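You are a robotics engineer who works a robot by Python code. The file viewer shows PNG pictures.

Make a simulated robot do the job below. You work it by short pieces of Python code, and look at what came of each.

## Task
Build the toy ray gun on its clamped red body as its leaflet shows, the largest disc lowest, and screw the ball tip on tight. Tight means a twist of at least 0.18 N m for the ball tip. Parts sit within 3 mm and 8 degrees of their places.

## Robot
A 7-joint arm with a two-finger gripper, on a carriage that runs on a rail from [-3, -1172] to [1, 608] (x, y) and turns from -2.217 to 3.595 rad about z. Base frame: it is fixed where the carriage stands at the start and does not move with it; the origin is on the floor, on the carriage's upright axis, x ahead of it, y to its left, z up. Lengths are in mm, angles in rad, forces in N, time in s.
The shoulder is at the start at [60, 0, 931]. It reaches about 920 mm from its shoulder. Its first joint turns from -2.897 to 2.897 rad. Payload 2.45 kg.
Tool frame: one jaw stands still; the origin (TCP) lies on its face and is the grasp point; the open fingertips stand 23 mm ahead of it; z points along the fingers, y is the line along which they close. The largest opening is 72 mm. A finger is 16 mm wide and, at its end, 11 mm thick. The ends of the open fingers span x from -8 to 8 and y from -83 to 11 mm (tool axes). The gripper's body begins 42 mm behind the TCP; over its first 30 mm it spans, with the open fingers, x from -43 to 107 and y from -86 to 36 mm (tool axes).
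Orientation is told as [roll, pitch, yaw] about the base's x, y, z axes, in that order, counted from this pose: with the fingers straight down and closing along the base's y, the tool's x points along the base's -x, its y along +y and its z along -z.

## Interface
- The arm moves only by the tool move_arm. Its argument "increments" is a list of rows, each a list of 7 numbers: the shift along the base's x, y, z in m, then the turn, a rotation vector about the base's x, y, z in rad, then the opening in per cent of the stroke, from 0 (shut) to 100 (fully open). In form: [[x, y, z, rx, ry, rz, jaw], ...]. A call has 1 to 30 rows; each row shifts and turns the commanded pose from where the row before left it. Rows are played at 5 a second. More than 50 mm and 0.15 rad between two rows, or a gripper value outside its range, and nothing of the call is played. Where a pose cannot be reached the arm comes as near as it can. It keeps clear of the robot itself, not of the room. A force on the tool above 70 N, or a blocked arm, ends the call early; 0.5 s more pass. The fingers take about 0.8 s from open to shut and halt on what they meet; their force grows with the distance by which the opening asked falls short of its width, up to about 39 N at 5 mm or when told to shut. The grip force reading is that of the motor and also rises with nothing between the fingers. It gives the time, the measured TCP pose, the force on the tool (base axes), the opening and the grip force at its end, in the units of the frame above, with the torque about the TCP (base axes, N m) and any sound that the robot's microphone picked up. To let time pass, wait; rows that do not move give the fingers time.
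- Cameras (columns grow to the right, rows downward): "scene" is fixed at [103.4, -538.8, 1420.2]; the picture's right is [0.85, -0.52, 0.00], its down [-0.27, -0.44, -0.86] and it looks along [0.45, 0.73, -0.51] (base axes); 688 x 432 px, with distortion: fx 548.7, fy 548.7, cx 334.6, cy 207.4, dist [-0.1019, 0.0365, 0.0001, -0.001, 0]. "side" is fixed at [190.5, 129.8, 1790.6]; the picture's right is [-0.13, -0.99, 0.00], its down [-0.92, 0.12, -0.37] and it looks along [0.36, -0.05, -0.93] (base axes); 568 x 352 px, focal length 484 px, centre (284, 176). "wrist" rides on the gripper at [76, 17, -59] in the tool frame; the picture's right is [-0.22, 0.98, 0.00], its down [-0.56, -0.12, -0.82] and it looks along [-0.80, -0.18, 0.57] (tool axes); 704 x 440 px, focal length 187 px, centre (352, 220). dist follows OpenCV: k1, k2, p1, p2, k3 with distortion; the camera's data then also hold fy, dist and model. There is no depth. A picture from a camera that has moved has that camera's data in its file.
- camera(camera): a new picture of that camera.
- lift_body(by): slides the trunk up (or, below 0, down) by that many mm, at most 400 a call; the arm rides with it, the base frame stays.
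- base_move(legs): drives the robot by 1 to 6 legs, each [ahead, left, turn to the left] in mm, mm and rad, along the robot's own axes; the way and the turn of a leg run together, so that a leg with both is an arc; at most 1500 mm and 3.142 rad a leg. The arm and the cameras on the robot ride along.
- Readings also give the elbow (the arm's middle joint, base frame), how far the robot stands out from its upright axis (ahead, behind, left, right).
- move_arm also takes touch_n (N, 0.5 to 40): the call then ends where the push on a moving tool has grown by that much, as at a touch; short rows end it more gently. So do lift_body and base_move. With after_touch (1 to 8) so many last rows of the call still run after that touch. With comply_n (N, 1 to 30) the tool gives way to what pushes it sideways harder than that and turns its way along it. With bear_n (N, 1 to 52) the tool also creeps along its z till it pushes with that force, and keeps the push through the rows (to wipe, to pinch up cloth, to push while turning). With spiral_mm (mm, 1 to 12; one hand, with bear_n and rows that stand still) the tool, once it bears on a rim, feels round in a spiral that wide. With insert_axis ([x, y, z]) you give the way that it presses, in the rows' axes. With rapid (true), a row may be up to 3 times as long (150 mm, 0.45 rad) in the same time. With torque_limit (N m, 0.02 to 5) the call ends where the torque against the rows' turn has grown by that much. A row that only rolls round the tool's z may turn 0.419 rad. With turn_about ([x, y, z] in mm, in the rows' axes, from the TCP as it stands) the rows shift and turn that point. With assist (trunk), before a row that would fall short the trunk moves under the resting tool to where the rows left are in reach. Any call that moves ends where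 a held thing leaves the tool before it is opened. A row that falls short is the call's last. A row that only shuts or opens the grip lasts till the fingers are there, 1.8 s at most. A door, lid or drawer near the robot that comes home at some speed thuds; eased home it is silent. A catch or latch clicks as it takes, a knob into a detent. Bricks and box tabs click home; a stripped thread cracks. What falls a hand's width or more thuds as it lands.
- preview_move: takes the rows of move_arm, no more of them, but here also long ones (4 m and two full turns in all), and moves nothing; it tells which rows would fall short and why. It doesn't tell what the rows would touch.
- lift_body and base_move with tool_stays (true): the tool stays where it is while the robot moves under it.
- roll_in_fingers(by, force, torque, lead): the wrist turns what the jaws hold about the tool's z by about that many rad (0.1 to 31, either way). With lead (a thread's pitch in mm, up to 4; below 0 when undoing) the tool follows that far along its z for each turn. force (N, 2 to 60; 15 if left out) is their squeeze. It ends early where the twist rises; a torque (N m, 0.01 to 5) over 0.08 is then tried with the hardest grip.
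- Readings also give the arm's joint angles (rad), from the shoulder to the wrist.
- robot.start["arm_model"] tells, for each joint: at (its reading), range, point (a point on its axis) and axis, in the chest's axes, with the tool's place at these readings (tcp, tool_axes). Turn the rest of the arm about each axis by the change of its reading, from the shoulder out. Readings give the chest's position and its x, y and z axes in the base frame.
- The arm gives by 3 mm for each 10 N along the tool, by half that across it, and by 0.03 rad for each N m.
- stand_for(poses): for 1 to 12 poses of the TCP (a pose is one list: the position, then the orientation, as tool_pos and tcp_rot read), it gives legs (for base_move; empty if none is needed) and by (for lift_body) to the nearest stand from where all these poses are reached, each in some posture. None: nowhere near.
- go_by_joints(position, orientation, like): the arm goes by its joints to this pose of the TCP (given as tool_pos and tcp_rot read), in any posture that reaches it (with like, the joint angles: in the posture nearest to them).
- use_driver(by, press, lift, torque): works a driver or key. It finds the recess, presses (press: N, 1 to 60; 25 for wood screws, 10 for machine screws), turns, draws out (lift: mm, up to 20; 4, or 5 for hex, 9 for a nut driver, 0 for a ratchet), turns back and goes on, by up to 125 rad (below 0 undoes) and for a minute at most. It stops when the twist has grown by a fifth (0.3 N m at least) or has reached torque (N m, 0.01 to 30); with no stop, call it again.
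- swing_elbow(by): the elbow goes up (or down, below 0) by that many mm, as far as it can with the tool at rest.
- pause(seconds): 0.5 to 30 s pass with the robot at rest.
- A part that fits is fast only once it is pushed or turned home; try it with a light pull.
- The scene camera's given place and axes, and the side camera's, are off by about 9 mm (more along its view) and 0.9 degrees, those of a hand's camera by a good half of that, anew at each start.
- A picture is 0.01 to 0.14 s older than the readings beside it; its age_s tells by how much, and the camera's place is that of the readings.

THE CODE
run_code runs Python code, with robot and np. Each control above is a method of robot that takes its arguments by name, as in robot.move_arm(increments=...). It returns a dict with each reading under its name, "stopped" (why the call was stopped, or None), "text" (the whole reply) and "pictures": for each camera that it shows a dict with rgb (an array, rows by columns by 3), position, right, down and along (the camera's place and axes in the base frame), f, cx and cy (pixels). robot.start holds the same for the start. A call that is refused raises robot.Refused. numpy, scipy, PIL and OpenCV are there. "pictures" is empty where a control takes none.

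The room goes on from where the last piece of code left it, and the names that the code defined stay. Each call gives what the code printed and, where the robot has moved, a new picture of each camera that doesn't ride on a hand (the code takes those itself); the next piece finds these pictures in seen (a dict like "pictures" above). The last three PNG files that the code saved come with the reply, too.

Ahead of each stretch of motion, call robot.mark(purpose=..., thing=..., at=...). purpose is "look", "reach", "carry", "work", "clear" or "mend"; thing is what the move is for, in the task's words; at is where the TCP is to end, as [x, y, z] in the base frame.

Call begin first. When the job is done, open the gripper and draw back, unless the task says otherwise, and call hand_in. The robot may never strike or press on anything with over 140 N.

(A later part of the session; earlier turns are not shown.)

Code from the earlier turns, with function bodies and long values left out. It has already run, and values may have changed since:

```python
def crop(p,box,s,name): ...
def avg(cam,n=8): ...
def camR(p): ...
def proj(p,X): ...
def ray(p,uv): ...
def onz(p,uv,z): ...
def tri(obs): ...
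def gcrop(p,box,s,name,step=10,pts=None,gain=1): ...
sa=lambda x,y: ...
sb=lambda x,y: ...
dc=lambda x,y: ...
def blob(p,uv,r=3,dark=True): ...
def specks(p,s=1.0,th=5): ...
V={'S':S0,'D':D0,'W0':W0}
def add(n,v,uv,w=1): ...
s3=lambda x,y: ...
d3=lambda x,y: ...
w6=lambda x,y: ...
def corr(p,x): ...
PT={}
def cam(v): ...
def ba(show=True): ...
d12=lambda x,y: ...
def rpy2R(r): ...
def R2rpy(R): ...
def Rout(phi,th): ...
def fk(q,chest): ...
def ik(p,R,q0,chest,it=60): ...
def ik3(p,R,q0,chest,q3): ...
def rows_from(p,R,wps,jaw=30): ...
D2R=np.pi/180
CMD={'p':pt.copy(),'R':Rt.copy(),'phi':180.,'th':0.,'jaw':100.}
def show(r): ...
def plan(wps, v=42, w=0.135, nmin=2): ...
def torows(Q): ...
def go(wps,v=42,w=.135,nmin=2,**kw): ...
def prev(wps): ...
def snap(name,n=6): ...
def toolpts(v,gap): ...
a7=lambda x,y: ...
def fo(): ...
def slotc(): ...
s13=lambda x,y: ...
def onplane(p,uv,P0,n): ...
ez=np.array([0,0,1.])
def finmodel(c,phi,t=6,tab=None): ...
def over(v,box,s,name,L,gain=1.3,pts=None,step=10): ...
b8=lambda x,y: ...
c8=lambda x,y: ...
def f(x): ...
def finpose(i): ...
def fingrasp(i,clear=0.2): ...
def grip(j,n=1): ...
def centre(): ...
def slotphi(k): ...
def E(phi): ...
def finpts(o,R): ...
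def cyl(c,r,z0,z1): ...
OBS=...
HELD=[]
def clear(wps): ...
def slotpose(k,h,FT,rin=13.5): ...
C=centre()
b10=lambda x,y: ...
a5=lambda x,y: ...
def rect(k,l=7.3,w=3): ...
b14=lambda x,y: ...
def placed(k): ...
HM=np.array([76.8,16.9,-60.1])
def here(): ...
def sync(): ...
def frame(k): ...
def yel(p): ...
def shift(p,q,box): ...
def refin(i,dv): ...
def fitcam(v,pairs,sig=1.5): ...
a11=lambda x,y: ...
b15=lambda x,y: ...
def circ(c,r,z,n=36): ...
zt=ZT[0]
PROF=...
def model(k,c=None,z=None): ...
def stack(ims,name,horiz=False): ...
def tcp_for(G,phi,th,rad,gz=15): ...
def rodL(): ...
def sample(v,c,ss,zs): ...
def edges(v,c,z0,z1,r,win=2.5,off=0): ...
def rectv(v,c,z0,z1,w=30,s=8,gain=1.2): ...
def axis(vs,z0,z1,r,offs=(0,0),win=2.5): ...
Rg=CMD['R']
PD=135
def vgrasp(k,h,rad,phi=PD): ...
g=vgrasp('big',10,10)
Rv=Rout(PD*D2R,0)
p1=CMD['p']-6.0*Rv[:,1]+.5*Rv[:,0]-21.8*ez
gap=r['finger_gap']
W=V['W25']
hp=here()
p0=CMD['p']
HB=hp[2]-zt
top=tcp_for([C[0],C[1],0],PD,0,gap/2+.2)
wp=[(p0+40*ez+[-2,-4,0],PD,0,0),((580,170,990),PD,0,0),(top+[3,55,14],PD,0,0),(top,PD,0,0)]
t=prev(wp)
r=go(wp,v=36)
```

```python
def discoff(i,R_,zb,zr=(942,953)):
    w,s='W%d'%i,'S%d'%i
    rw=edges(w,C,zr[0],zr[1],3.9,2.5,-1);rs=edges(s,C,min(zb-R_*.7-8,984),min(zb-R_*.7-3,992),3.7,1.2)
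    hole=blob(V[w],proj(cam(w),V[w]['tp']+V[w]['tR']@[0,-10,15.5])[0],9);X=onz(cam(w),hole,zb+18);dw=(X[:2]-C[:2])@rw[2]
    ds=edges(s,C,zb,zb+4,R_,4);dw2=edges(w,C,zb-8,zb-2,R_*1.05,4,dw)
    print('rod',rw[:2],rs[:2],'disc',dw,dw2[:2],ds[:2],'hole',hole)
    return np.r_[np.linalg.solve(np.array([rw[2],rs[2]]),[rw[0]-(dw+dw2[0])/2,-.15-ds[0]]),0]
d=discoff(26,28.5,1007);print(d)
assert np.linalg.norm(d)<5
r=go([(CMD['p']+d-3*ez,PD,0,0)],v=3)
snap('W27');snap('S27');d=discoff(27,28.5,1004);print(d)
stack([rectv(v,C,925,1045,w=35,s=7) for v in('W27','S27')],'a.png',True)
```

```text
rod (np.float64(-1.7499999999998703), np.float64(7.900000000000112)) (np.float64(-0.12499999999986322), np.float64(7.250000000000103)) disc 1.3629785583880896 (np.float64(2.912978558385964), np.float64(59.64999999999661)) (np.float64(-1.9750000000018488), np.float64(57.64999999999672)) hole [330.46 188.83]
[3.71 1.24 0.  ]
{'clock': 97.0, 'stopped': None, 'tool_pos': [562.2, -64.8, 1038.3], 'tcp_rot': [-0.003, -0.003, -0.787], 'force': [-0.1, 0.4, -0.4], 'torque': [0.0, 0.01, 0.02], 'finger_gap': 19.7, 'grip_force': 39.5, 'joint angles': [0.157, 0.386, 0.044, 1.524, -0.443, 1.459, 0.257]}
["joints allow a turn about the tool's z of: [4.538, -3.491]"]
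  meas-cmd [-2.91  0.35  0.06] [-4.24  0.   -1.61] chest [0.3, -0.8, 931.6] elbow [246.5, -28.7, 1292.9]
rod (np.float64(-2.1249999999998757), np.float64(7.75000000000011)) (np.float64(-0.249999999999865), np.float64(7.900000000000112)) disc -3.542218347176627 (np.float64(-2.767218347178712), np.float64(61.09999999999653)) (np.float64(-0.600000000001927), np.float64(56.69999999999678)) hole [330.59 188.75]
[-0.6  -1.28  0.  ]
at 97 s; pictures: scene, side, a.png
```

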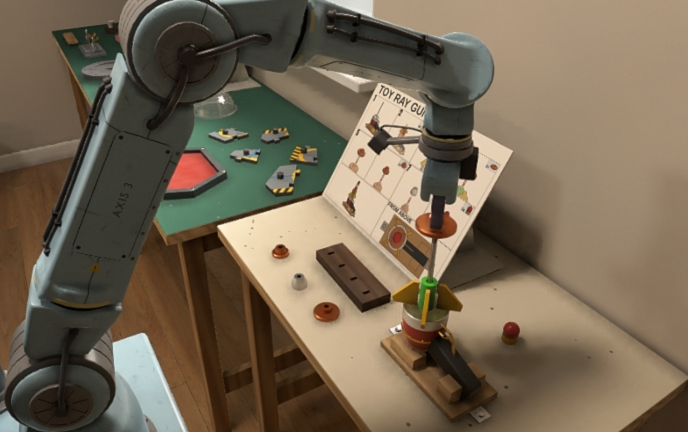

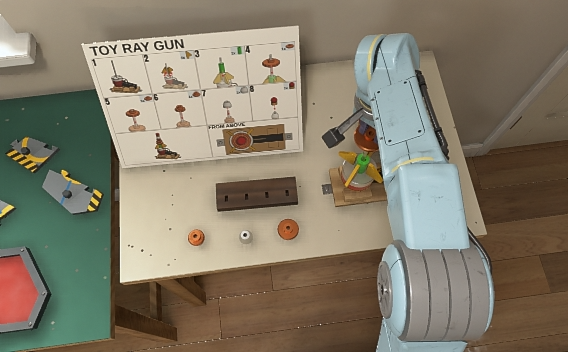

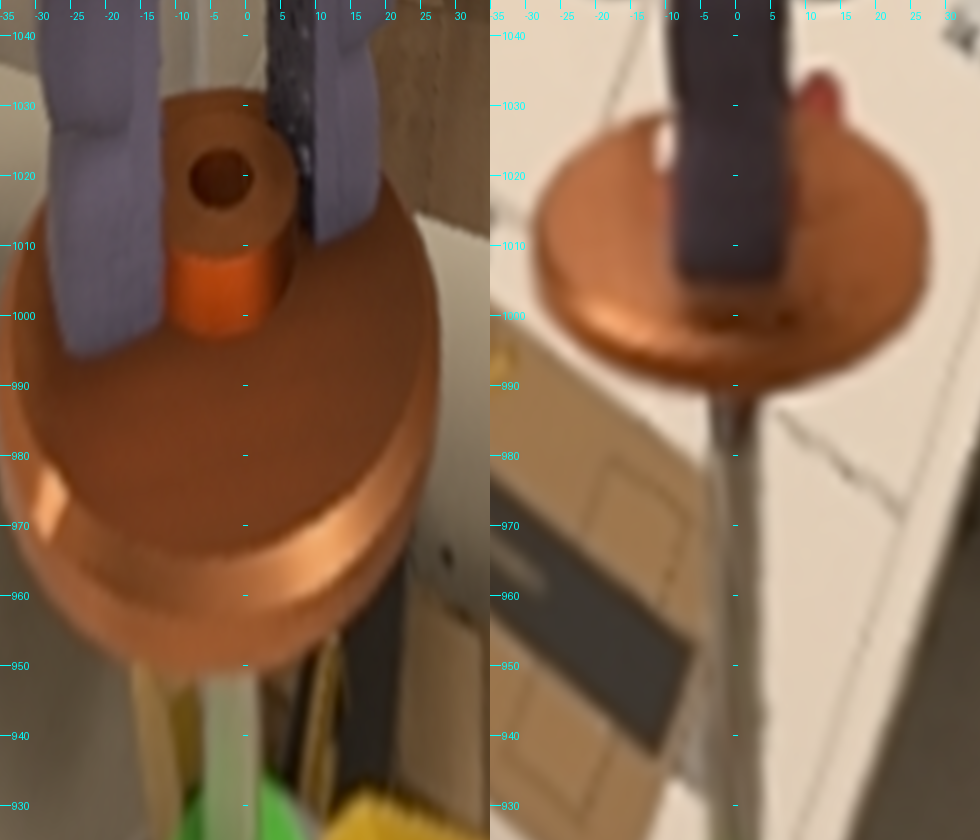

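```python
p0=CMD['p']+[-.6,-1.25,0]
r=go([(p0-1.5*ez,PD,0,0),(p0-16*ez,PD,0,0)],v=2.5,touch_n=4)
print(Rv.T@(here()-top))
snap('W28');snap('S28')
stack([rectv(v,C,925,1045,w=35,s=7) for v in('W28','S28')],'a.png',True)
```

```text
{'clock': 99.1, 'stopped': None, 'tool_pos': [562.2, -66.2, 1023.4], 'tcp_rot': [-0.003, -0.003, -0.787], 'force': [-0.2, 0.0, 0.1], 'torque': [0.01, -0.02, 0.02], 'finger_gap': 19.7, 'grip_force': 39.0, 'joint angles': [0.159, 0.396, 0.042, 1.557, -0.422, 1.403, 0.274]}
["joints allow a turn about the tool's z of: [4.538, -3.665]"]
  meas-cmd [-2.31  0.2   1.16] [-4.24  0.   -1.61] chest [0.3, -0.8, 931.6] elbow [247.8, -29.3, 1290.0]
[-1.26  0.62 18.5 ]
at 99 s; pictures: scene, side, a.png
```

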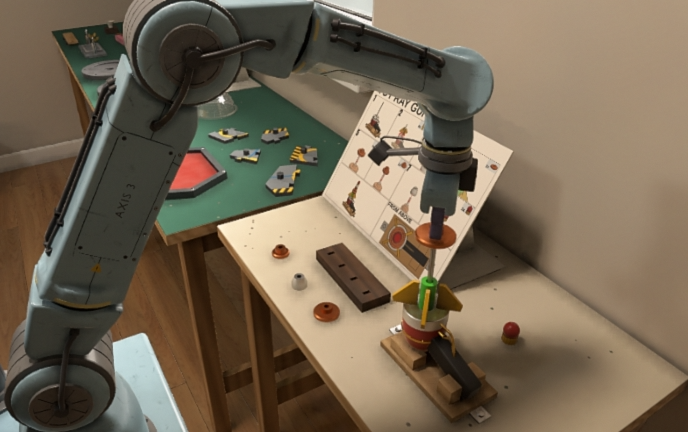

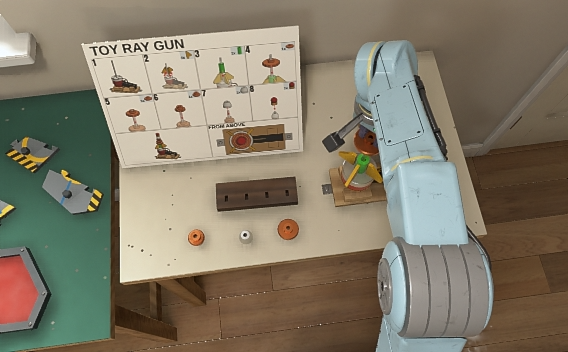

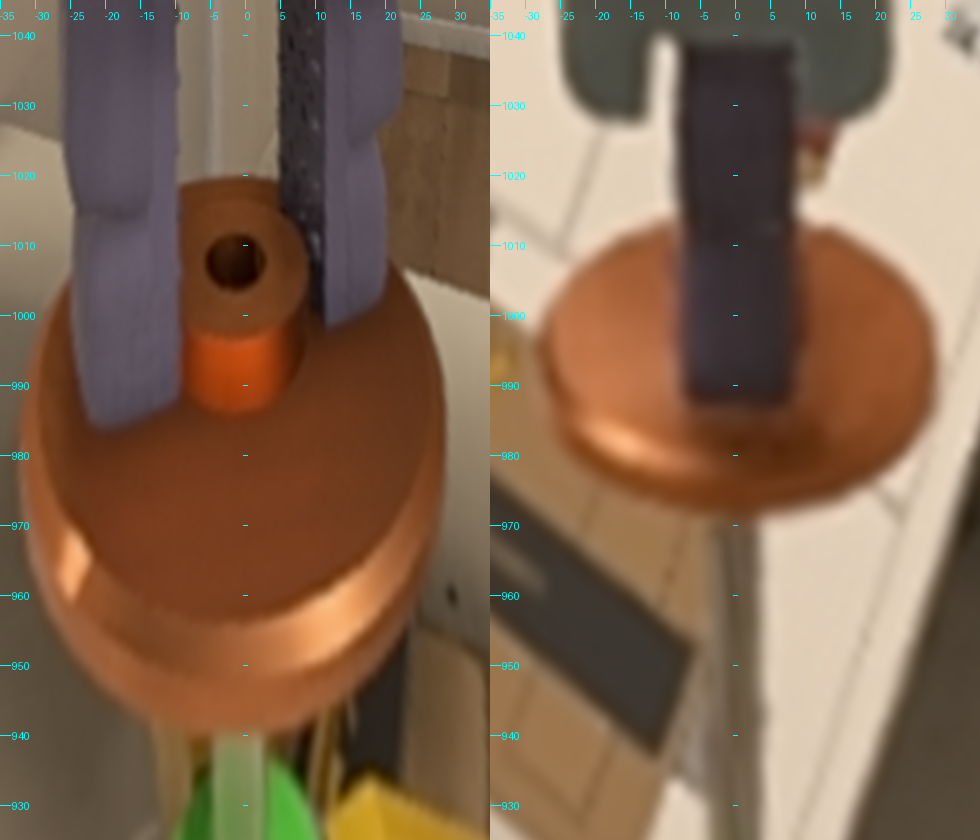

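```python
p0=CMD['p']
r=go([(p0-61.5*ez,PD,0,0)],v=5,touch_n=6)
print(Rv.T@(here()-top))
snap('W29');snap('S29')
stack([rectv(v,C,885,1025,w=35,s=7) for v in('W29','S29')],'a.png',True)
```

```text
{'clock': 102.4, 'stopped': None, 'tool_pos': [562.0, -65.5, 959.8], 'tcp_rot': [-0.003, -0.003, -0.787], 'force': [0.0, 1.1, 0.7], 'torque': [0.0, -0.02, 0.03], 'finger_gap': 19.7, 'grip_force': 38.7, 'joint angles': [0.157, 0.449, 0.038, 1.674, -0.354, 1.197, 0.349]}
["joints allow a turn about the tool's z of: [4.712, -3.84]"]
  meas-cmd [-2.51  0.9  -0.94] [-4.24  0.   -1.61] chest [0.3, -0.8, 931.6] elbow [269.6, -30.0, 1283.3]
[-0.94  1.08 81.45]
at 102 s; pictures: scene, side, a.png
```

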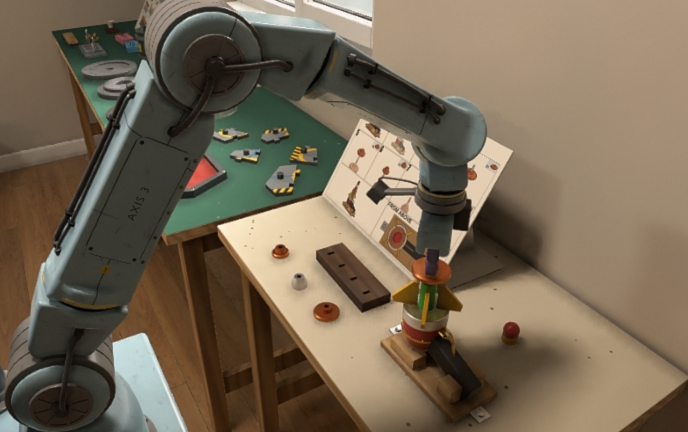

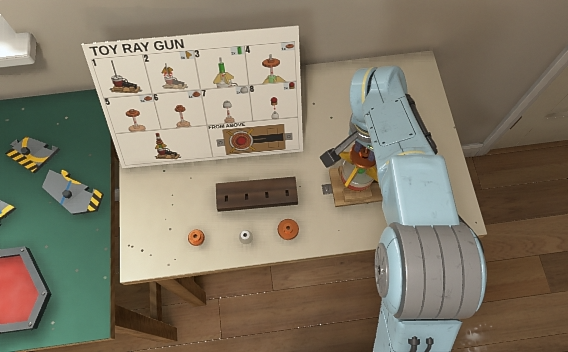

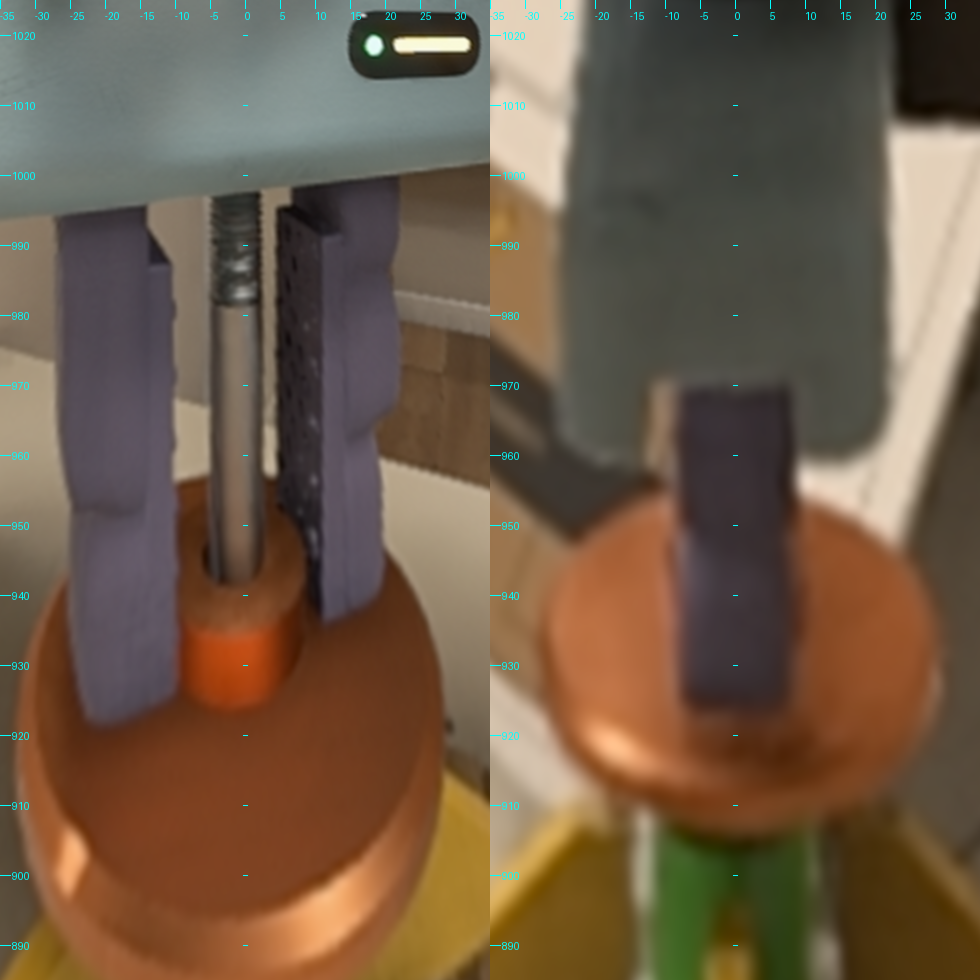

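```python
RODXY=np.array([562.2,-66.0])
HELD.clear();CMD['p']=CMD['p']+[-2.4,.3,0];p0=CMD['p']
g=vgrasp('mid',10,10)
wp=[(p0+3*Rv[:,1]+6*Rv[:,0]+8*ez,PD,0,46),(p0+3*Rv[:,1]+42*Rv[:,0]+14*ez,PD,0,48),((497,40,935),PD,0,50),(g+7*Rv[:,1]+50*ez+[2,-6,0],PD,0,50),(g+7*Rv[:,1]+22*ez,PD,0,50)]
t=prev(wp);print(t);assert t.startswith('every')
robot.mark(purpose='clear',thing='largest disc',at=wp[1][0].tolist())
grip(44);OBS['d1']=np.vstack([cyl(C,28.5,912.4,919.4),cyl(C,10,919.4,930.4)]);clear(wp);r=go(wp[:2],v=18)
assert clear(wp[2:])>8
robot.mark(purpose='reach',thing='middle disc',at=g.tolist())
r=go(wp[2:],v=34)
snap('W30');snap('S30');snap('D30')
def holeoff(v,k,h=18):
    c=cam(v);uv=blob(V[v],proj(c,PT[k])[0],8);X=onz(c,uv,zt+h);tp=V[v]['position']-V[v]['tR']@HM;return CMD['R'].T@(X-tp)
print(Rv.T@(here()-g),holeoff('W30','mid'),holeoff('W24','big'))
over('W30',(250,80,430,260),5,'a.png',model('mid'),gain=1.2)
over('S30',(380,220,480,345),8,'b.png',model('big',C,912.4),gain=1.3)
```

```text
every row is in reach
{'clock': 103.0, 'stopped': None, 'tool_pos': [562.1, -65.5, 959.8], 'tcp_rot': [-0.003, -0.003, -0.787], 'force': [0.0, 0.0, -0.3], 'torque': [0.01, -0.01, -0.02], 'finger_gap': 31.3, 'grip_force': 0.0, 'joint angles': [0.157, 0.449, 0.038, 1.674, -0.354, 1.197, 0.349]}
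['mean force: [0.2, -0.09, -0.19]', "joints allow a turn about the tool's z of: [4.712, -3.84]"]
  meas-cmd [-0.01  0.6  -0.94] [-4.24  0.   -1.61] chest [0.3, -0.8, 931.6] elbow [269.6, -30.0, 1283.3]
{'rod': (6.1, 'palm', '1/37'), 'finC': (33.0, 'ff', '1/37'), 'finD': (31.0, 'ff', '1/37'), 'finA': (32.6, 'ff', '1/37'), 'mid': (15.7, 'ff', '37/37'), 'table': (32.0, 'ff', '37/37'), 'rack': (27.6, 'ff', '37/37'), 'finB': (31.0, 'mf', '1/37'), 'tube': (27.6, 'ff', '1/37'), 'd1': (9.8, 'ff', '1/37')}
{'clock': 104.3, 'stopped': None, 'tool_pos': [535.5, -35.5, 975.0], 'tcp_rot': [-0.001, -0.005, -0.787], 'force': [-0.1, -0.2, 0.5], 'torque': [-0.03, 0.0, 0.03], 'finger_gap': 34.9, 'grip_force': 0.0, 'joint angles': [0.106, 0.365, 0.047, 1.765, -0.351, 1.185, 0.412]}
["joints allow a turn about the tool's z of: [4.712, -3.84]"]
  meas-cmd [ 0.97 -1.22  0.26] [-4.24 -2.83 -1.6 ] chest [0.2, -0.7, 931.6] elbow [239.8, -17.3, 1296.0]
{'rod': (17.0, 'block', '2/31'), 'mid': (15.7, 'ff', '31/31'), 'table': (32.0, 'ff', '31/31'), 'rack': (27.6, 'ff', '31/31'), 'd1': (33.5, 'ff', '1/31')}
{'clock': 106.5, 'stopped': None, 'tool_pos': [485.6, 100.4, 816.0], 'tcp_rot': [-0.003, -0.003, -0.787], 'force': [0.2, 0.5, 0.5], 'torque': [0.0, 0.0, 0.05], 'finger_gap': 34.9, 'grip_force': 0.0, 'joint angles': [-0.161, 0.545, 0.094, 2.075, -0.264, 0.611, 0.965]}
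["joints allow a turn about the tool's z of: [4.363, -4.712]"]
  meas-cmd [0.55 0.09 0.81] [-4.24  0.   -1.61] chest [0.4, -0.8, 932.4] elbow [298.6, 40.3, 1259.4]
[ -0.61   7.27 -22.85] [  0.35 -17.9   37.89] [  1.67 -16.48  36.14]
at 106 s; pictures: scene, side, a.png, b.png
```

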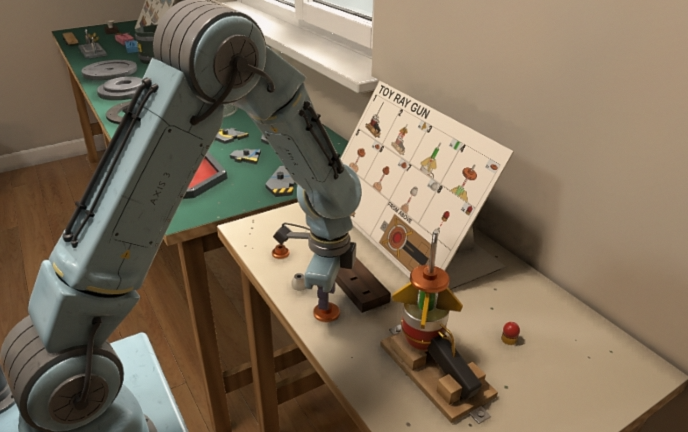

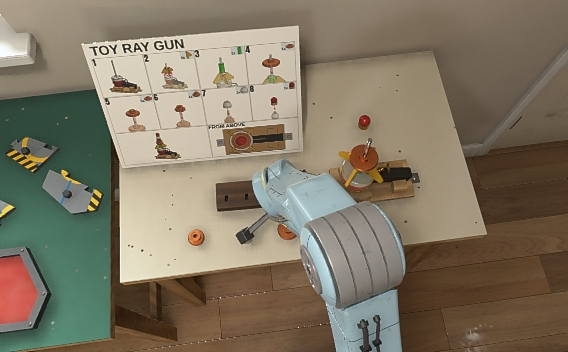

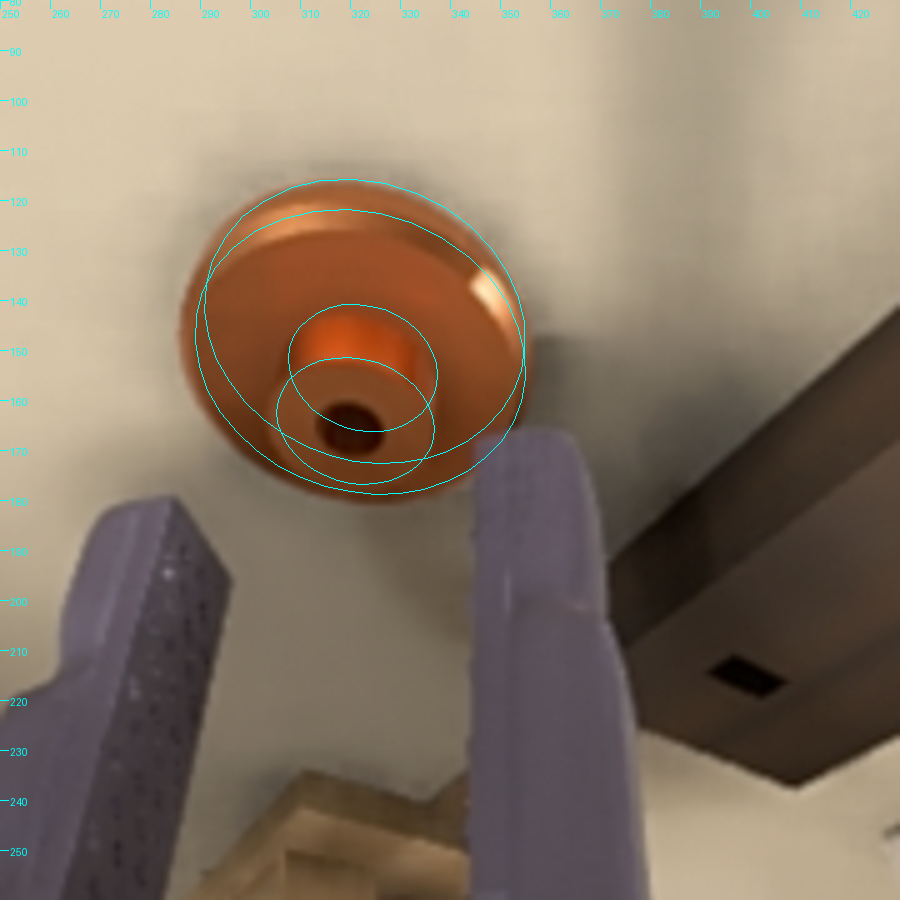

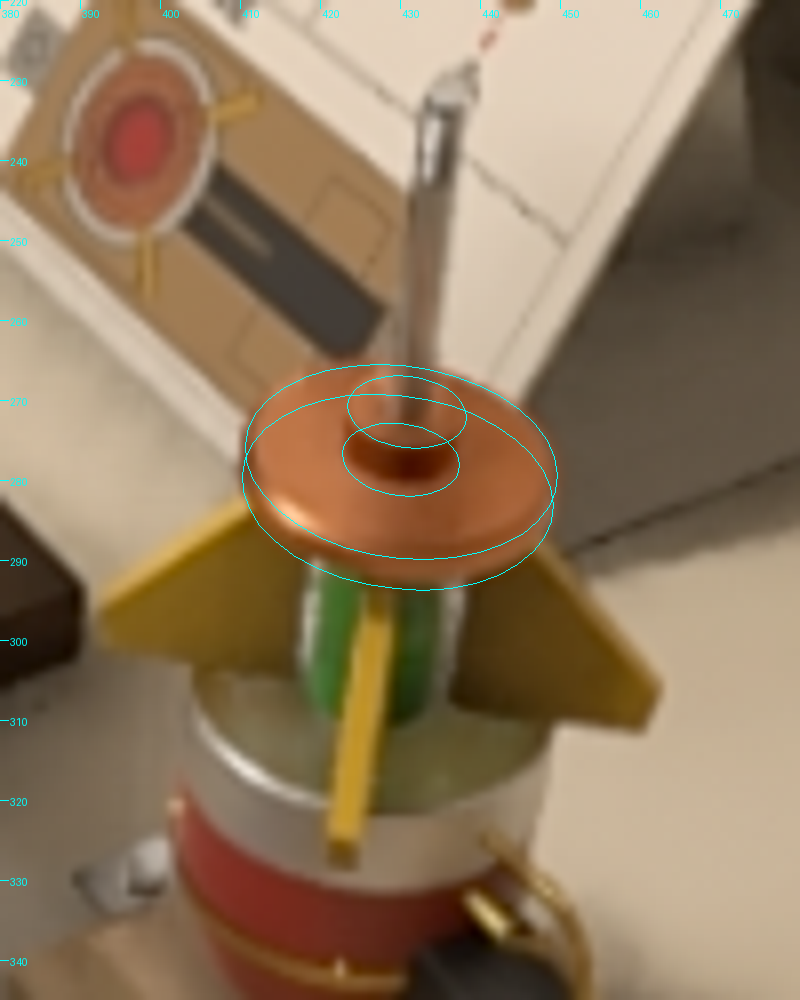

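```python
p1=CMD['p']-7.2*Rv[:,1]+.5*Rv[:,0]-21.8*ez
r=go([(p1+3.5*Rv[:,1]+4*ez,PD,0,48),(p1,PD,0,42)],v=8)
assert not r['stopped'] and np.linalg.norm(r['force'])<4
r=grip(0);gap=r['finger_gap'];assert 18<gap<22
hp=here();HELD[:]=[((OBS.pop('mid')-hp)@Rv,gap)]
p0=CMD['p'];HB=hp[2]-zt;print(HB)
top=np.r_[RODXY+[-.4,.3],1000+HB+7]
wp=[(p0+40*ez,PD,0,0),((508,40,985),PD,0,0),(top+[-22,42,12],PD,0,0),(top,PD,0,0)]
c=clear(wp);t=prev(wp);print(t);assert t.startswith('every')
robot.mark(purpose='carry',thing='middle disc',at=[top[0],top[1],964])
r=go(wp,v=28)
snap('W31');snap('S31');snap('D31')
print(Rv.T@(here()-top));d=discoff(31,23.3,1007);print(d)
stack([rectv(v,C,925,1045,w=35,s=7) for v in('W31','S31')],'a.png',True)
```

```text
{'clock': 107.7, 'stopped': None, 'tool_pos': [480.6, 95.3, 795.2], 'tcp_rot': [-0.004, -0.003, -0.785], 'force': [-0.1, -1.1, -0.2], 'torque': [0.0, -0.01, -0.04], 'finger_gap': 30.3, 'grip_force': 0.2, 'joint angles': [-0.161, 0.581, 0.084, 2.107, -0.25, 0.531, 0.984]}
["joints allow a turn about the tool's z of: [4.363, -4.712]"]
  meas-cmd [ 0.99 -0.27  1.81] [-4.95  0.71  0.39] chest [0.3, -0.8, 932.4] elbow [311.5, 46.2, 1249.6]
{'clock': 108.5, 'stopped': None, 'tool_pos': [480.6, 95.3, 795.2], 'tcp_rot': [-0.006, -0.004, -0.786], 'force': [-0.1, -0.2, 0.6], 'torque': [-0.04, -0.03, 0.03], 'finger_gap': 19.6, 'grip_force': 39.0, 'joint angles': [-0.161, 0.581, 0.084, 2.107, -0.25, 0.531, 0.984]}
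['mean force: [-0.17, -0.15, 0.14]', "joints allow a turn about the tool's z of: [4.363, -4.712]"]
  meas-cmd [ 0.99 -0.27  1.81] [-7.07  1.42 -0.61] chest [0.3, -0.8, 932.4] elbow [311.5, 46.2, 1249.6]
33.61778215287677
{'rod': (14.7, 'held', '44/47'), 'table': (2.8, 'held', '1/47'), 'rack': (31.2, 'ff', '2/47')}
every row is in reach
{'clock': 111.9, 'stopped': None, 'tool_pos': [562.5, -66.5, 1039.9], 'tcp_rot': [-0.001, -0.002, -0.787], 'force': [0.4, 0.0, -1.3], 'torque': [0.0, 0.01, 0.02], 'finger_gap': 19.6, 'grip_force': 38.7, 'joint angles': [0.145, 0.386, 0.023, 1.52, -0.436, 1.466, 0.243]}
["joints allow a turn about the tool's z of: [4.538, -3.491]"]
  meas-cmd [ 0.7  -0.8  -0.72] [-2.12 -0.71 -1.6 ] chest [0.3, -0.8, 932.4] elbow [244.9, -25.3, 1292.3]
[-1.64  0.54  0.18]
rod (np.float64(-2.3249999999998785), np.float64(6.750000000000096)) (np.float64(-0.22499999999986464), np.float64(7.150000000000102)) disc -2.464335141541151 (np.float64(-0.9543351415406995), np.float64(44.75000000000064)) (np.float64(0.45000000000042206), np.float64(46.100000000000655)) hole [330.23 188.04]
[0.22 1.1  0.  ]
at 112 s; pictures: scene, side, a.png
```

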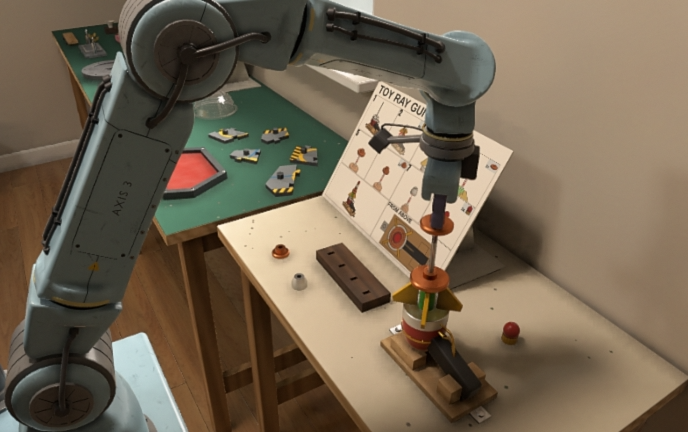

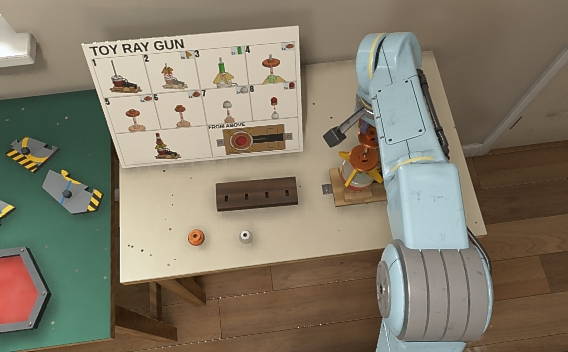

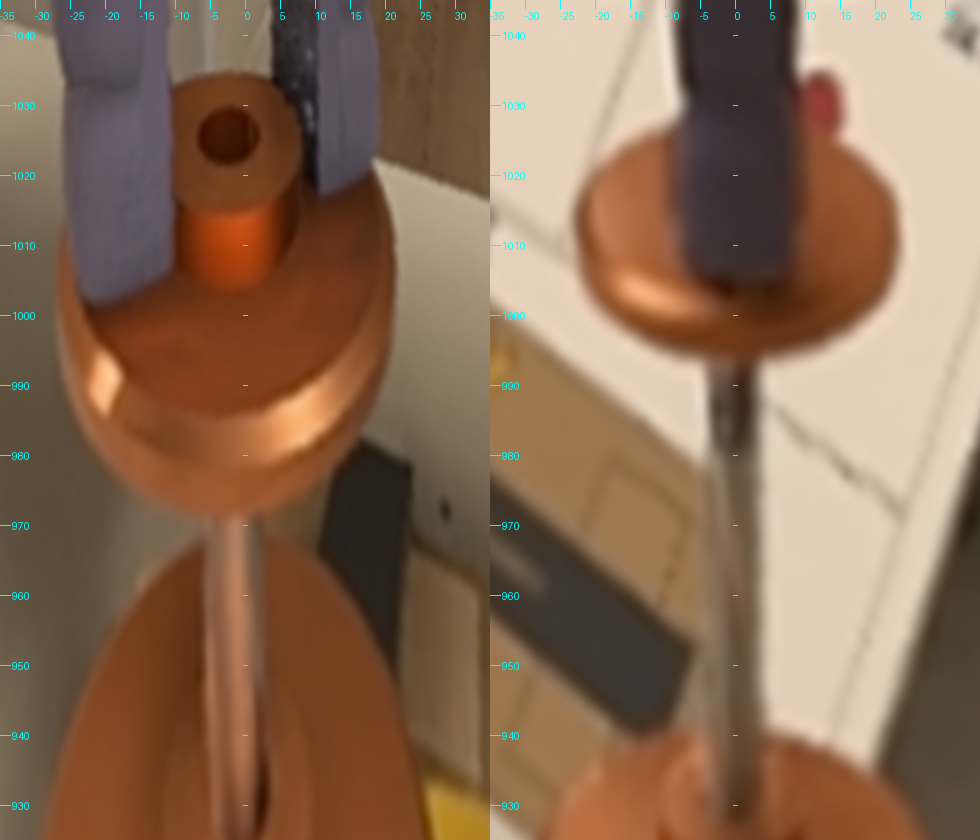

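```python
def lower(p0,h1,h2,t1=4,t2=7):
    r=go([(p0-2*ez,CMD['phi'],0,0),(p0-h1*ez,CMD['phi'],0,0)],v=2.5,touch_n=t1)
    if r['stopped'] or r['force'][2]>3:return r
    return go([(p0-h2*ez,CMD['phi'],0,0)],v=4.5,touch_n=t2)
p0=CMD['p']+[-.85,0,0]
r=lower(p0,15,78)
print(here())
snap('W32');snap('S32')
stack([rectv(v,C,885,1025,w=35,s=7) for v in('W32','S32')],'a.png',True)
```

```text
{'clock': 113.9, 'stopped': None, 'tool_pos': [561.7, -65.9, 1025.6], 'tcp_rot': [-0.002, -0.002, -0.787], 'force': [-0.2, -0.5, 0.0], 'torque': [0.01, 0.01, 0.0], 'finger_gap': 19.6, 'grip_force': 38.6, 'joint angles': [0.143, 0.393, 0.023, 1.559, -0.415, 1.407, 0.265]}
["joints allow a turn about the tool's z of: [4.538, -3.665]"]
  meas-cmd [ 0.75 -0.2  -0.02] [-2.83  0.   -1.6 ] chest [0.3, -0.8, 932.4] elbow [251.6, -28.4, 1293.8]
{'clock': 118.0, 'stopped': "stopped in row 16: the force on the tool changed by as much as was asked; the commanded pose now lies on the row's line, as far along as the tool got", 'tool_pos': [562.1, -66.3, 965.1], 'tcp_rot': [-0.003, -0.005, -0.786], 'force': [0.5, 0.2, -0.3], 'torque': [0.02, -0.01, 0.0], 'finger_gap': 19.6, 'grip_force': 39.0, 'joint angles': [0.168, 0.445, 0.056, 1.669, -0.365, 1.208, 0.353]}
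["joints allow a turn about the tool's z of: [4.712, -3.84]", "stopped in row 16: the force on the tool changed by as much as was asked; the commanded pose now lies on the row's line, as far along as the tool got"]
  meas-cmd [ 1.15 -0.6   2.48] [-5.66 -1.41 -0.61] chest [0.3, -0.8, 932.2] elbow [263.6, -31.1, 1282.6]
[563.25 -66.06 964.62]
at 118 s; pictures: scene, side, a.png
```

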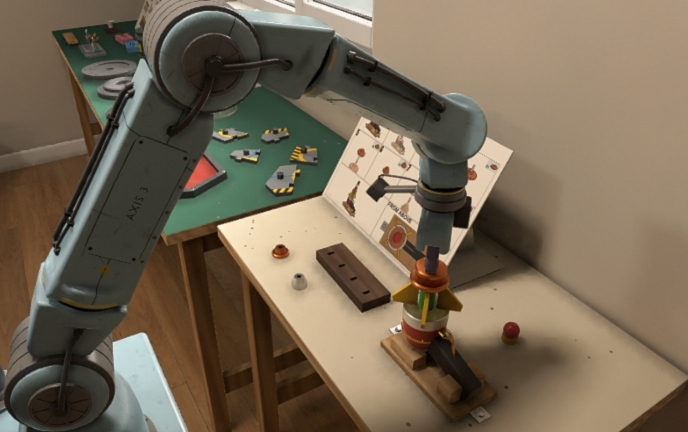

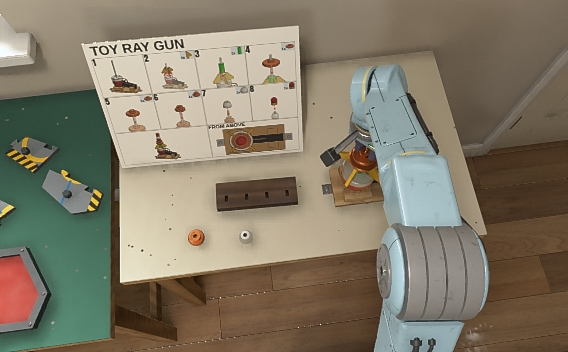

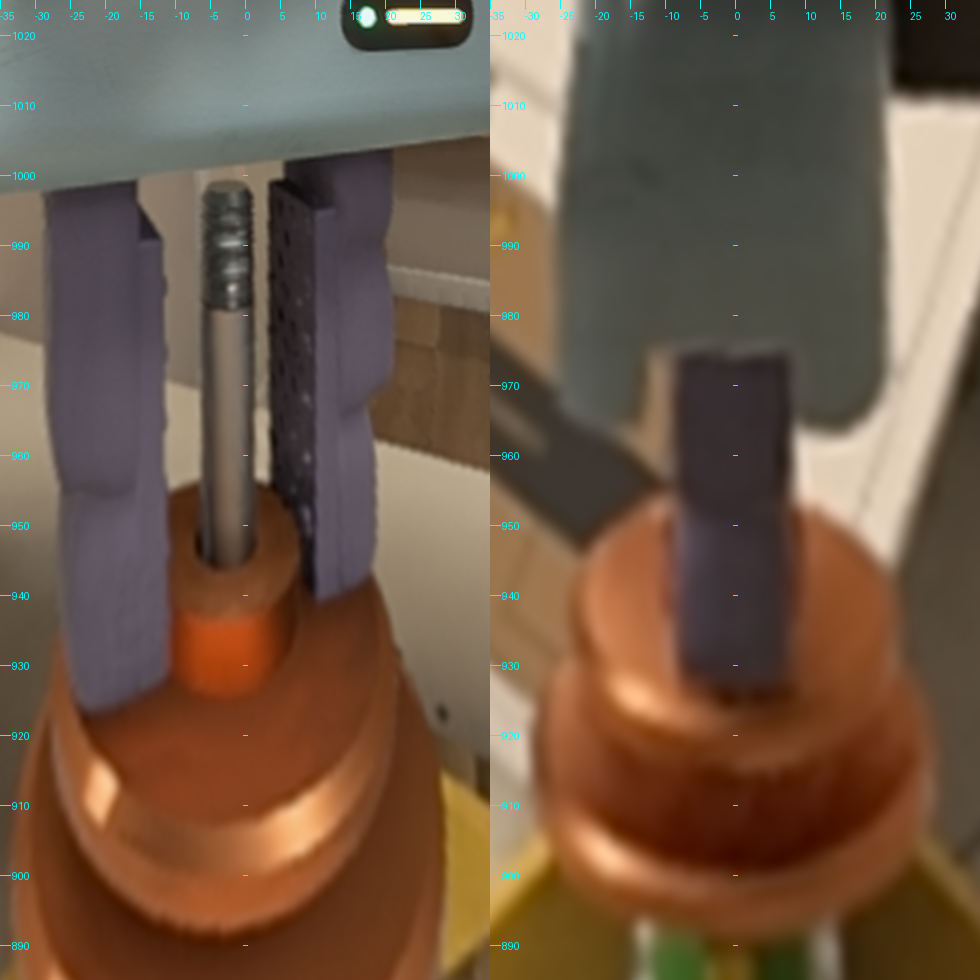

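```python
HELD.clear();p0=CMD['p']
g=vgrasp('small',10,10)
wp=[(p0+3*Rv[:,1]+3*Rv[:,0]+10*ez,PD,0,46),(p0+3*Rv[:,1]+42*Rv[:,0]+16*ez,PD,0,48),((505,140,935),PD,0,50),(g+7*Rv[:,1]+50*ez+[1,-12,0],PD,0,50),(g+7*Rv[:,1]+22*ez,PD,0,50)]
t=prev(wp);print(t);assert t.startswith('every')
robot.mark(purpose='clear',thing='middle disc',at=wp[1][0].tolist())
grip(44);OBS['d2']=np.vstack([cyl(C,23.2,930.8,937.8),cyl(C,10,937.8,948.8)]);clear(wp);r=go(wp[:2],v=18)
assert clear(wp[2:])>8
robot.mark(purpose='reach',thing='small disc',at=g.tolist())
r=go(wp[2:],v=38)
snap('W33');snap('S33');snap('D33')
ho=holeoff('W33','small');print(Rv.T@(here()-g),ho)
over('W33',(250,80,430,260),5,'a.png',model('small'),gain=1.2)
over('S33',(380,220,480,345),8,'b.png',model('mid',C,930.8),gain=1.3)
```

```text
every row is in reach
{'clock': 118.5, 'stopped': None, 'tool_pos': [562.1, -66.2, 965.1], 'tcp_rot': [-0.003, -0.005, -0.786], 'force': [0.6, 0.2, 0.0], 'torque': [0.02, -0.03, 0.03], 'finger_gap': 31.6, 'grip_force': 0.0, 'joint angles': [0.169, 0.445, 0.056, 1.669, -0.365, 1.208, 0.353]}
['mean force: [-0.17, 0.29, 0.07]', "joints allow a turn about the tool's z of: [4.712, -3.84]"]
  meas-cmd [0.  0.1 0. ] [-5.66 -1.41 -0.61] chest [0.3, -0.8, 932.3] elbow [263.6, -31.1, 1282.6]
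{'rod': (7.2, 'ff', '1/58'), 'finC': (37.2, 'ff', '1/58'), 'finD': (35.7, 'ff', '1/58'), 'finA': (37.1, 'ff', '1/58'), 'small': (15.7, 'ff', '58/58'), 'table': (32.0, 'ff', '58/58'), 'finB': (35.7, 'mf', '1/58'), 'tube': (32.3, 'ff', '1/58'), 'd1': (14.5, 'ff', '1/58'), 'd2': (1.2, 'ff', '1/58')}
{'clock': 120.0, 'stopped': None, 'tool_pos': [534.2, -34.5, 981.8], 'tcp_rot': [-0.002, -0.005, -0.786], 'force': [0.2, 0.8, 0.3], 'torque': [0.0, 0.02, 0.03], 'finger_gap': 34.5, 'grip_force': 0.1, 'joint angles': [0.119, 0.358, 0.063, 1.758, -0.363, 1.204, 0.412]}
["joints allow a turn about the tool's z of: [4.712, -3.84]"]
  meas-cmd [-0.32 -0.02  0.7 ] [-4.95 -2.12 -0.61] chest [0.3, -0.8, 932.3] elbow [238.2, -18.5, 1298.3]
{'rod': (24.1, 'block', '2/51'), 'small': (15.7, 'ff', '51/51'), 'table': (32.0, 'ff', '51/51'), 'd1': (39.3, 'ff', '1/51'), 'd2': (25.3, 'ff', '1/51')}
{'clock': 123.1, 'stopped': None, 'tool_pos': [494.0, 300.9, 815.0], 'tcp_rot': [-0.003, -0.005, -0.786], 'force': [0.0, -0.1, 0.2], 'torque': [0.0, -0.02, -0.01], 'finger_gap': 34.5, 'grip_force': 0.1, 'joint angles': [-0.534, 0.698, 0.106, 1.74, -0.328, 0.827, 1.271]}
["joints allow a turn about the tool's z of: [3.84, -4.712]"]
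  meas-cmd [-0.74 -0.27 -0.19] [-5.66 -1.41 -0.61] chest [0.2, -0.8, 932.3] elbow [308.6, 148.6, 1217.6]
[ -0.49   6.6  -21.33] [  1.9  -17.2   35.85]
at 123 s; pictures: scene, side, a.png, b.png
```

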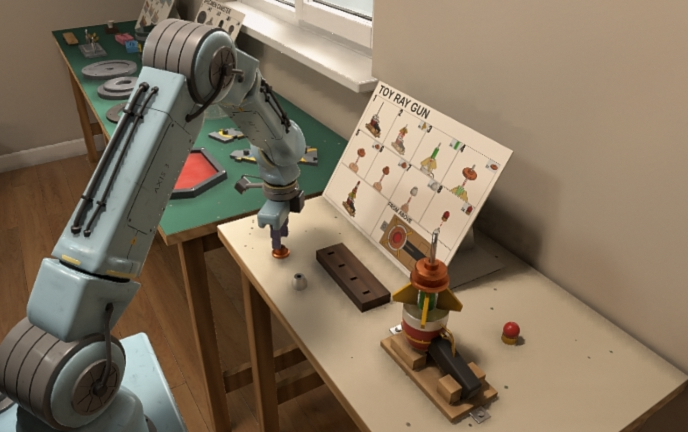

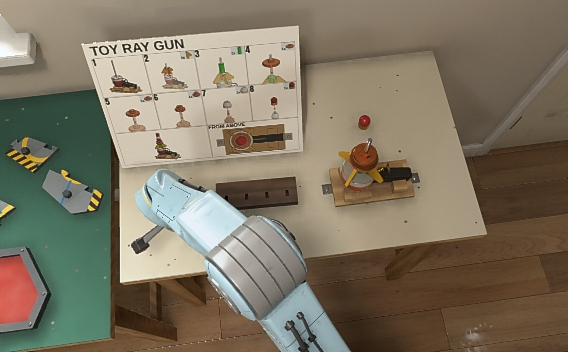

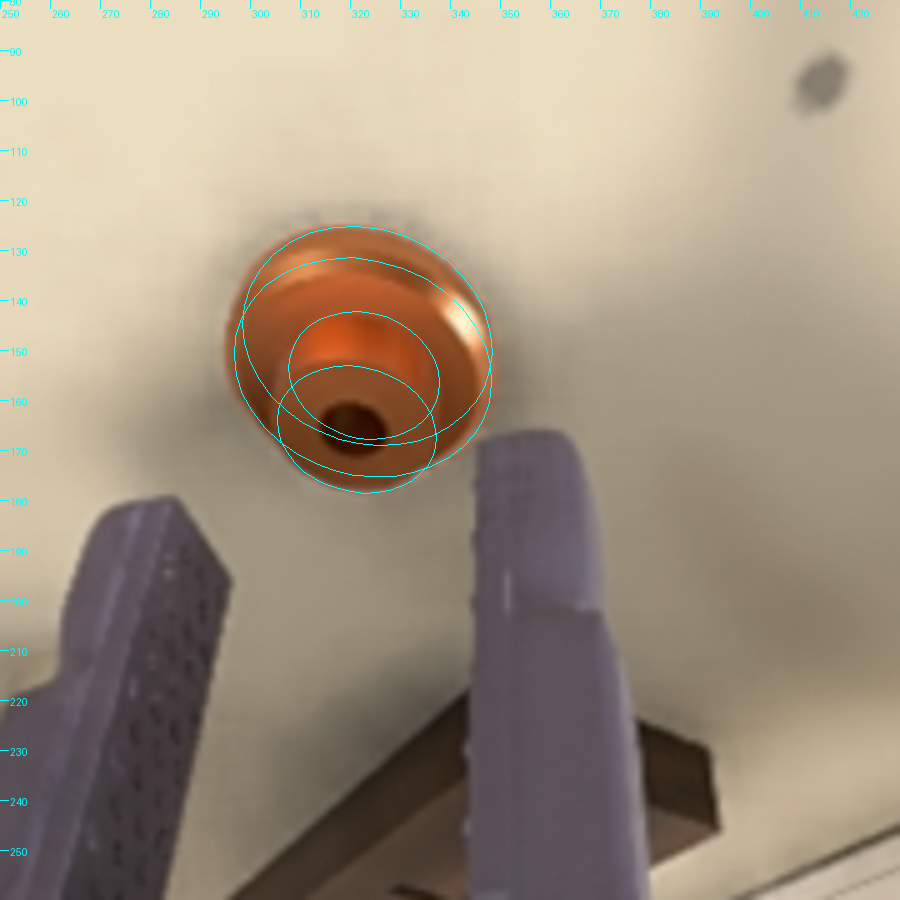

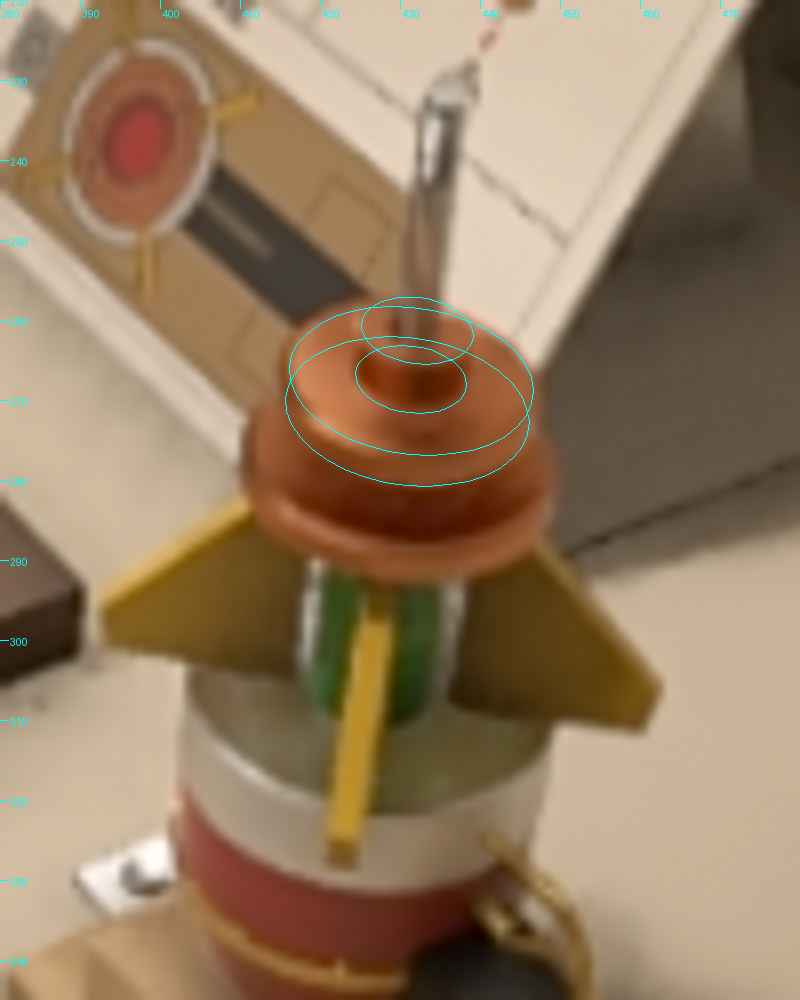

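```python
p1=CMD['p']-7.0*Rv[:,1]+.5*Rv[:,0]-21.5*ez
r=go([(p1+3.5*Rv[:,1]+4*ez,PD,0,48),(p1,PD,0,42)],v=8)
assert not r['stopped'] and np.linalg.norm(r['force'])<4
r=grip(0);gap=r['finger_gap'];assert 18<gap<22
hp=here();HELD[:]=[((OBS.pop('small')-hp)@Rv,gap)]
p0=CMD['p'];HB=hp[2]-zt;print(HB)
top=np.r_[RODXY+[-.7,.2],1000+HB+7]
wp=[(p0+40*ez+[0,-4,0],PD,0,0),((515,140,990),PD,0,0),(top+[-12,52,12],PD,0,0),(top,PD,0,0)]
c=clear(wp);t=prev(wp);print(t);assert t.startswith('every')
robot.mark(purpose='carry',thing='small disc',at=[top[0],top[1],982])
r=go(wp,v=32)
snap('W34');snap('S34');snap('D34')
print(Rv.T@(here()-top));d=discoff(34,17.4,1007,(970,980));print(d)
stack([rectv(v,C,945,1045,w=30,s=9) for v in('W34','S34')],'a.png',True)
```

```text
{'clock': 124.4, 'stopped': None, 'tool_pos': [489.0, 295.9, 794.3], 'tcp_rot': [-0.005, -0.004, -0.786], 'force': [-0.4, 0.5, -0.7], 'torque': [0.01, -0.02, 0.0], 'finger_gap': 29.7, 'grip_force': 0.1, 'joint angles': [-0.518, 0.724, 0.127, 1.777, -0.342, 0.757, 1.319]}
["joints allow a turn about the tool's z of: [3.84, -4.887]"]
  meas-cmd [-0.43 -0.68  0.61] [-6.36  0.71 -0.61] chest [0.3, -0.8, 932.6] elbow [314.9, 151.4, 1211.4]
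{'clock': 125.2, 'stopped': None, 'tool_pos': [488.9, 296.0, 794.2], 'tcp_rot': [-0.005, -0.004, -0.786], 'force': [-0.9, 0.1, 0.6], 'torque': [0.05, -0.01, -0.03], 'finger_gap': 19.6, 'grip_force': 39.0, 'joint angles': [-0.518, 0.724, 0.127, 1.777, -0.342, 0.757, 1.319]}
['mean force: [-0.11, 0.08, -0.21]', "joints allow a turn about the tool's z of: [3.84, -4.887]"]
  meas-cmd [-0.53 -0.58  0.51] [-6.36  0.71 -0.61] chest [0.3, -0.8, 932.6] elbow [317.5, 151.8, 1207.9]
33.65916707579595
{'rod': (11.5, 'held', '62/64'), 'table': (3.6, 'held', '1/64')}
every row is in reach
{'clock': 129.2, 'stopped': None, 'tool_pos': [562.6, -66.2, 1039.3], 'tcp_rot': [-0.005, -0.004, -0.786], 'force': [0.2, 0.0, -0.6], 'torque': [-0.02, -0.03, -0.03], 'finger_gap': 19.6, 'grip_force': 38.5, 'joint angles': [0.126, 0.384, -0.005, 1.527, -0.422, 1.459, 0.236]}
["joints allow a turn about the tool's z of: [4.538, -3.491]"]
  meas-cmd [ 1.1  -0.4  -1.36] [-6.36  0.71 -0.61] chest [0.3, -0.8, 932.6] elbow [245.5, -23.0, 1294.1]
[-1.43  0.32  0.56]
rod (np.float64(-2.699999999999884), np.float64(6.200000000000088)) (np.float64(-0.249999999999865), np.float64(7.500000000000107)) disc -1.2878446155599426 (np.float64(0.4421553844404249), np.float64(32.10000000000045)) (np.float64(-0.39999999999966995), np.float64(35.50000000000051)) hole [330.05 189.18]
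[1.82 1.54 0.  ]
at 129 s; pictures: scene, side, a.png
```

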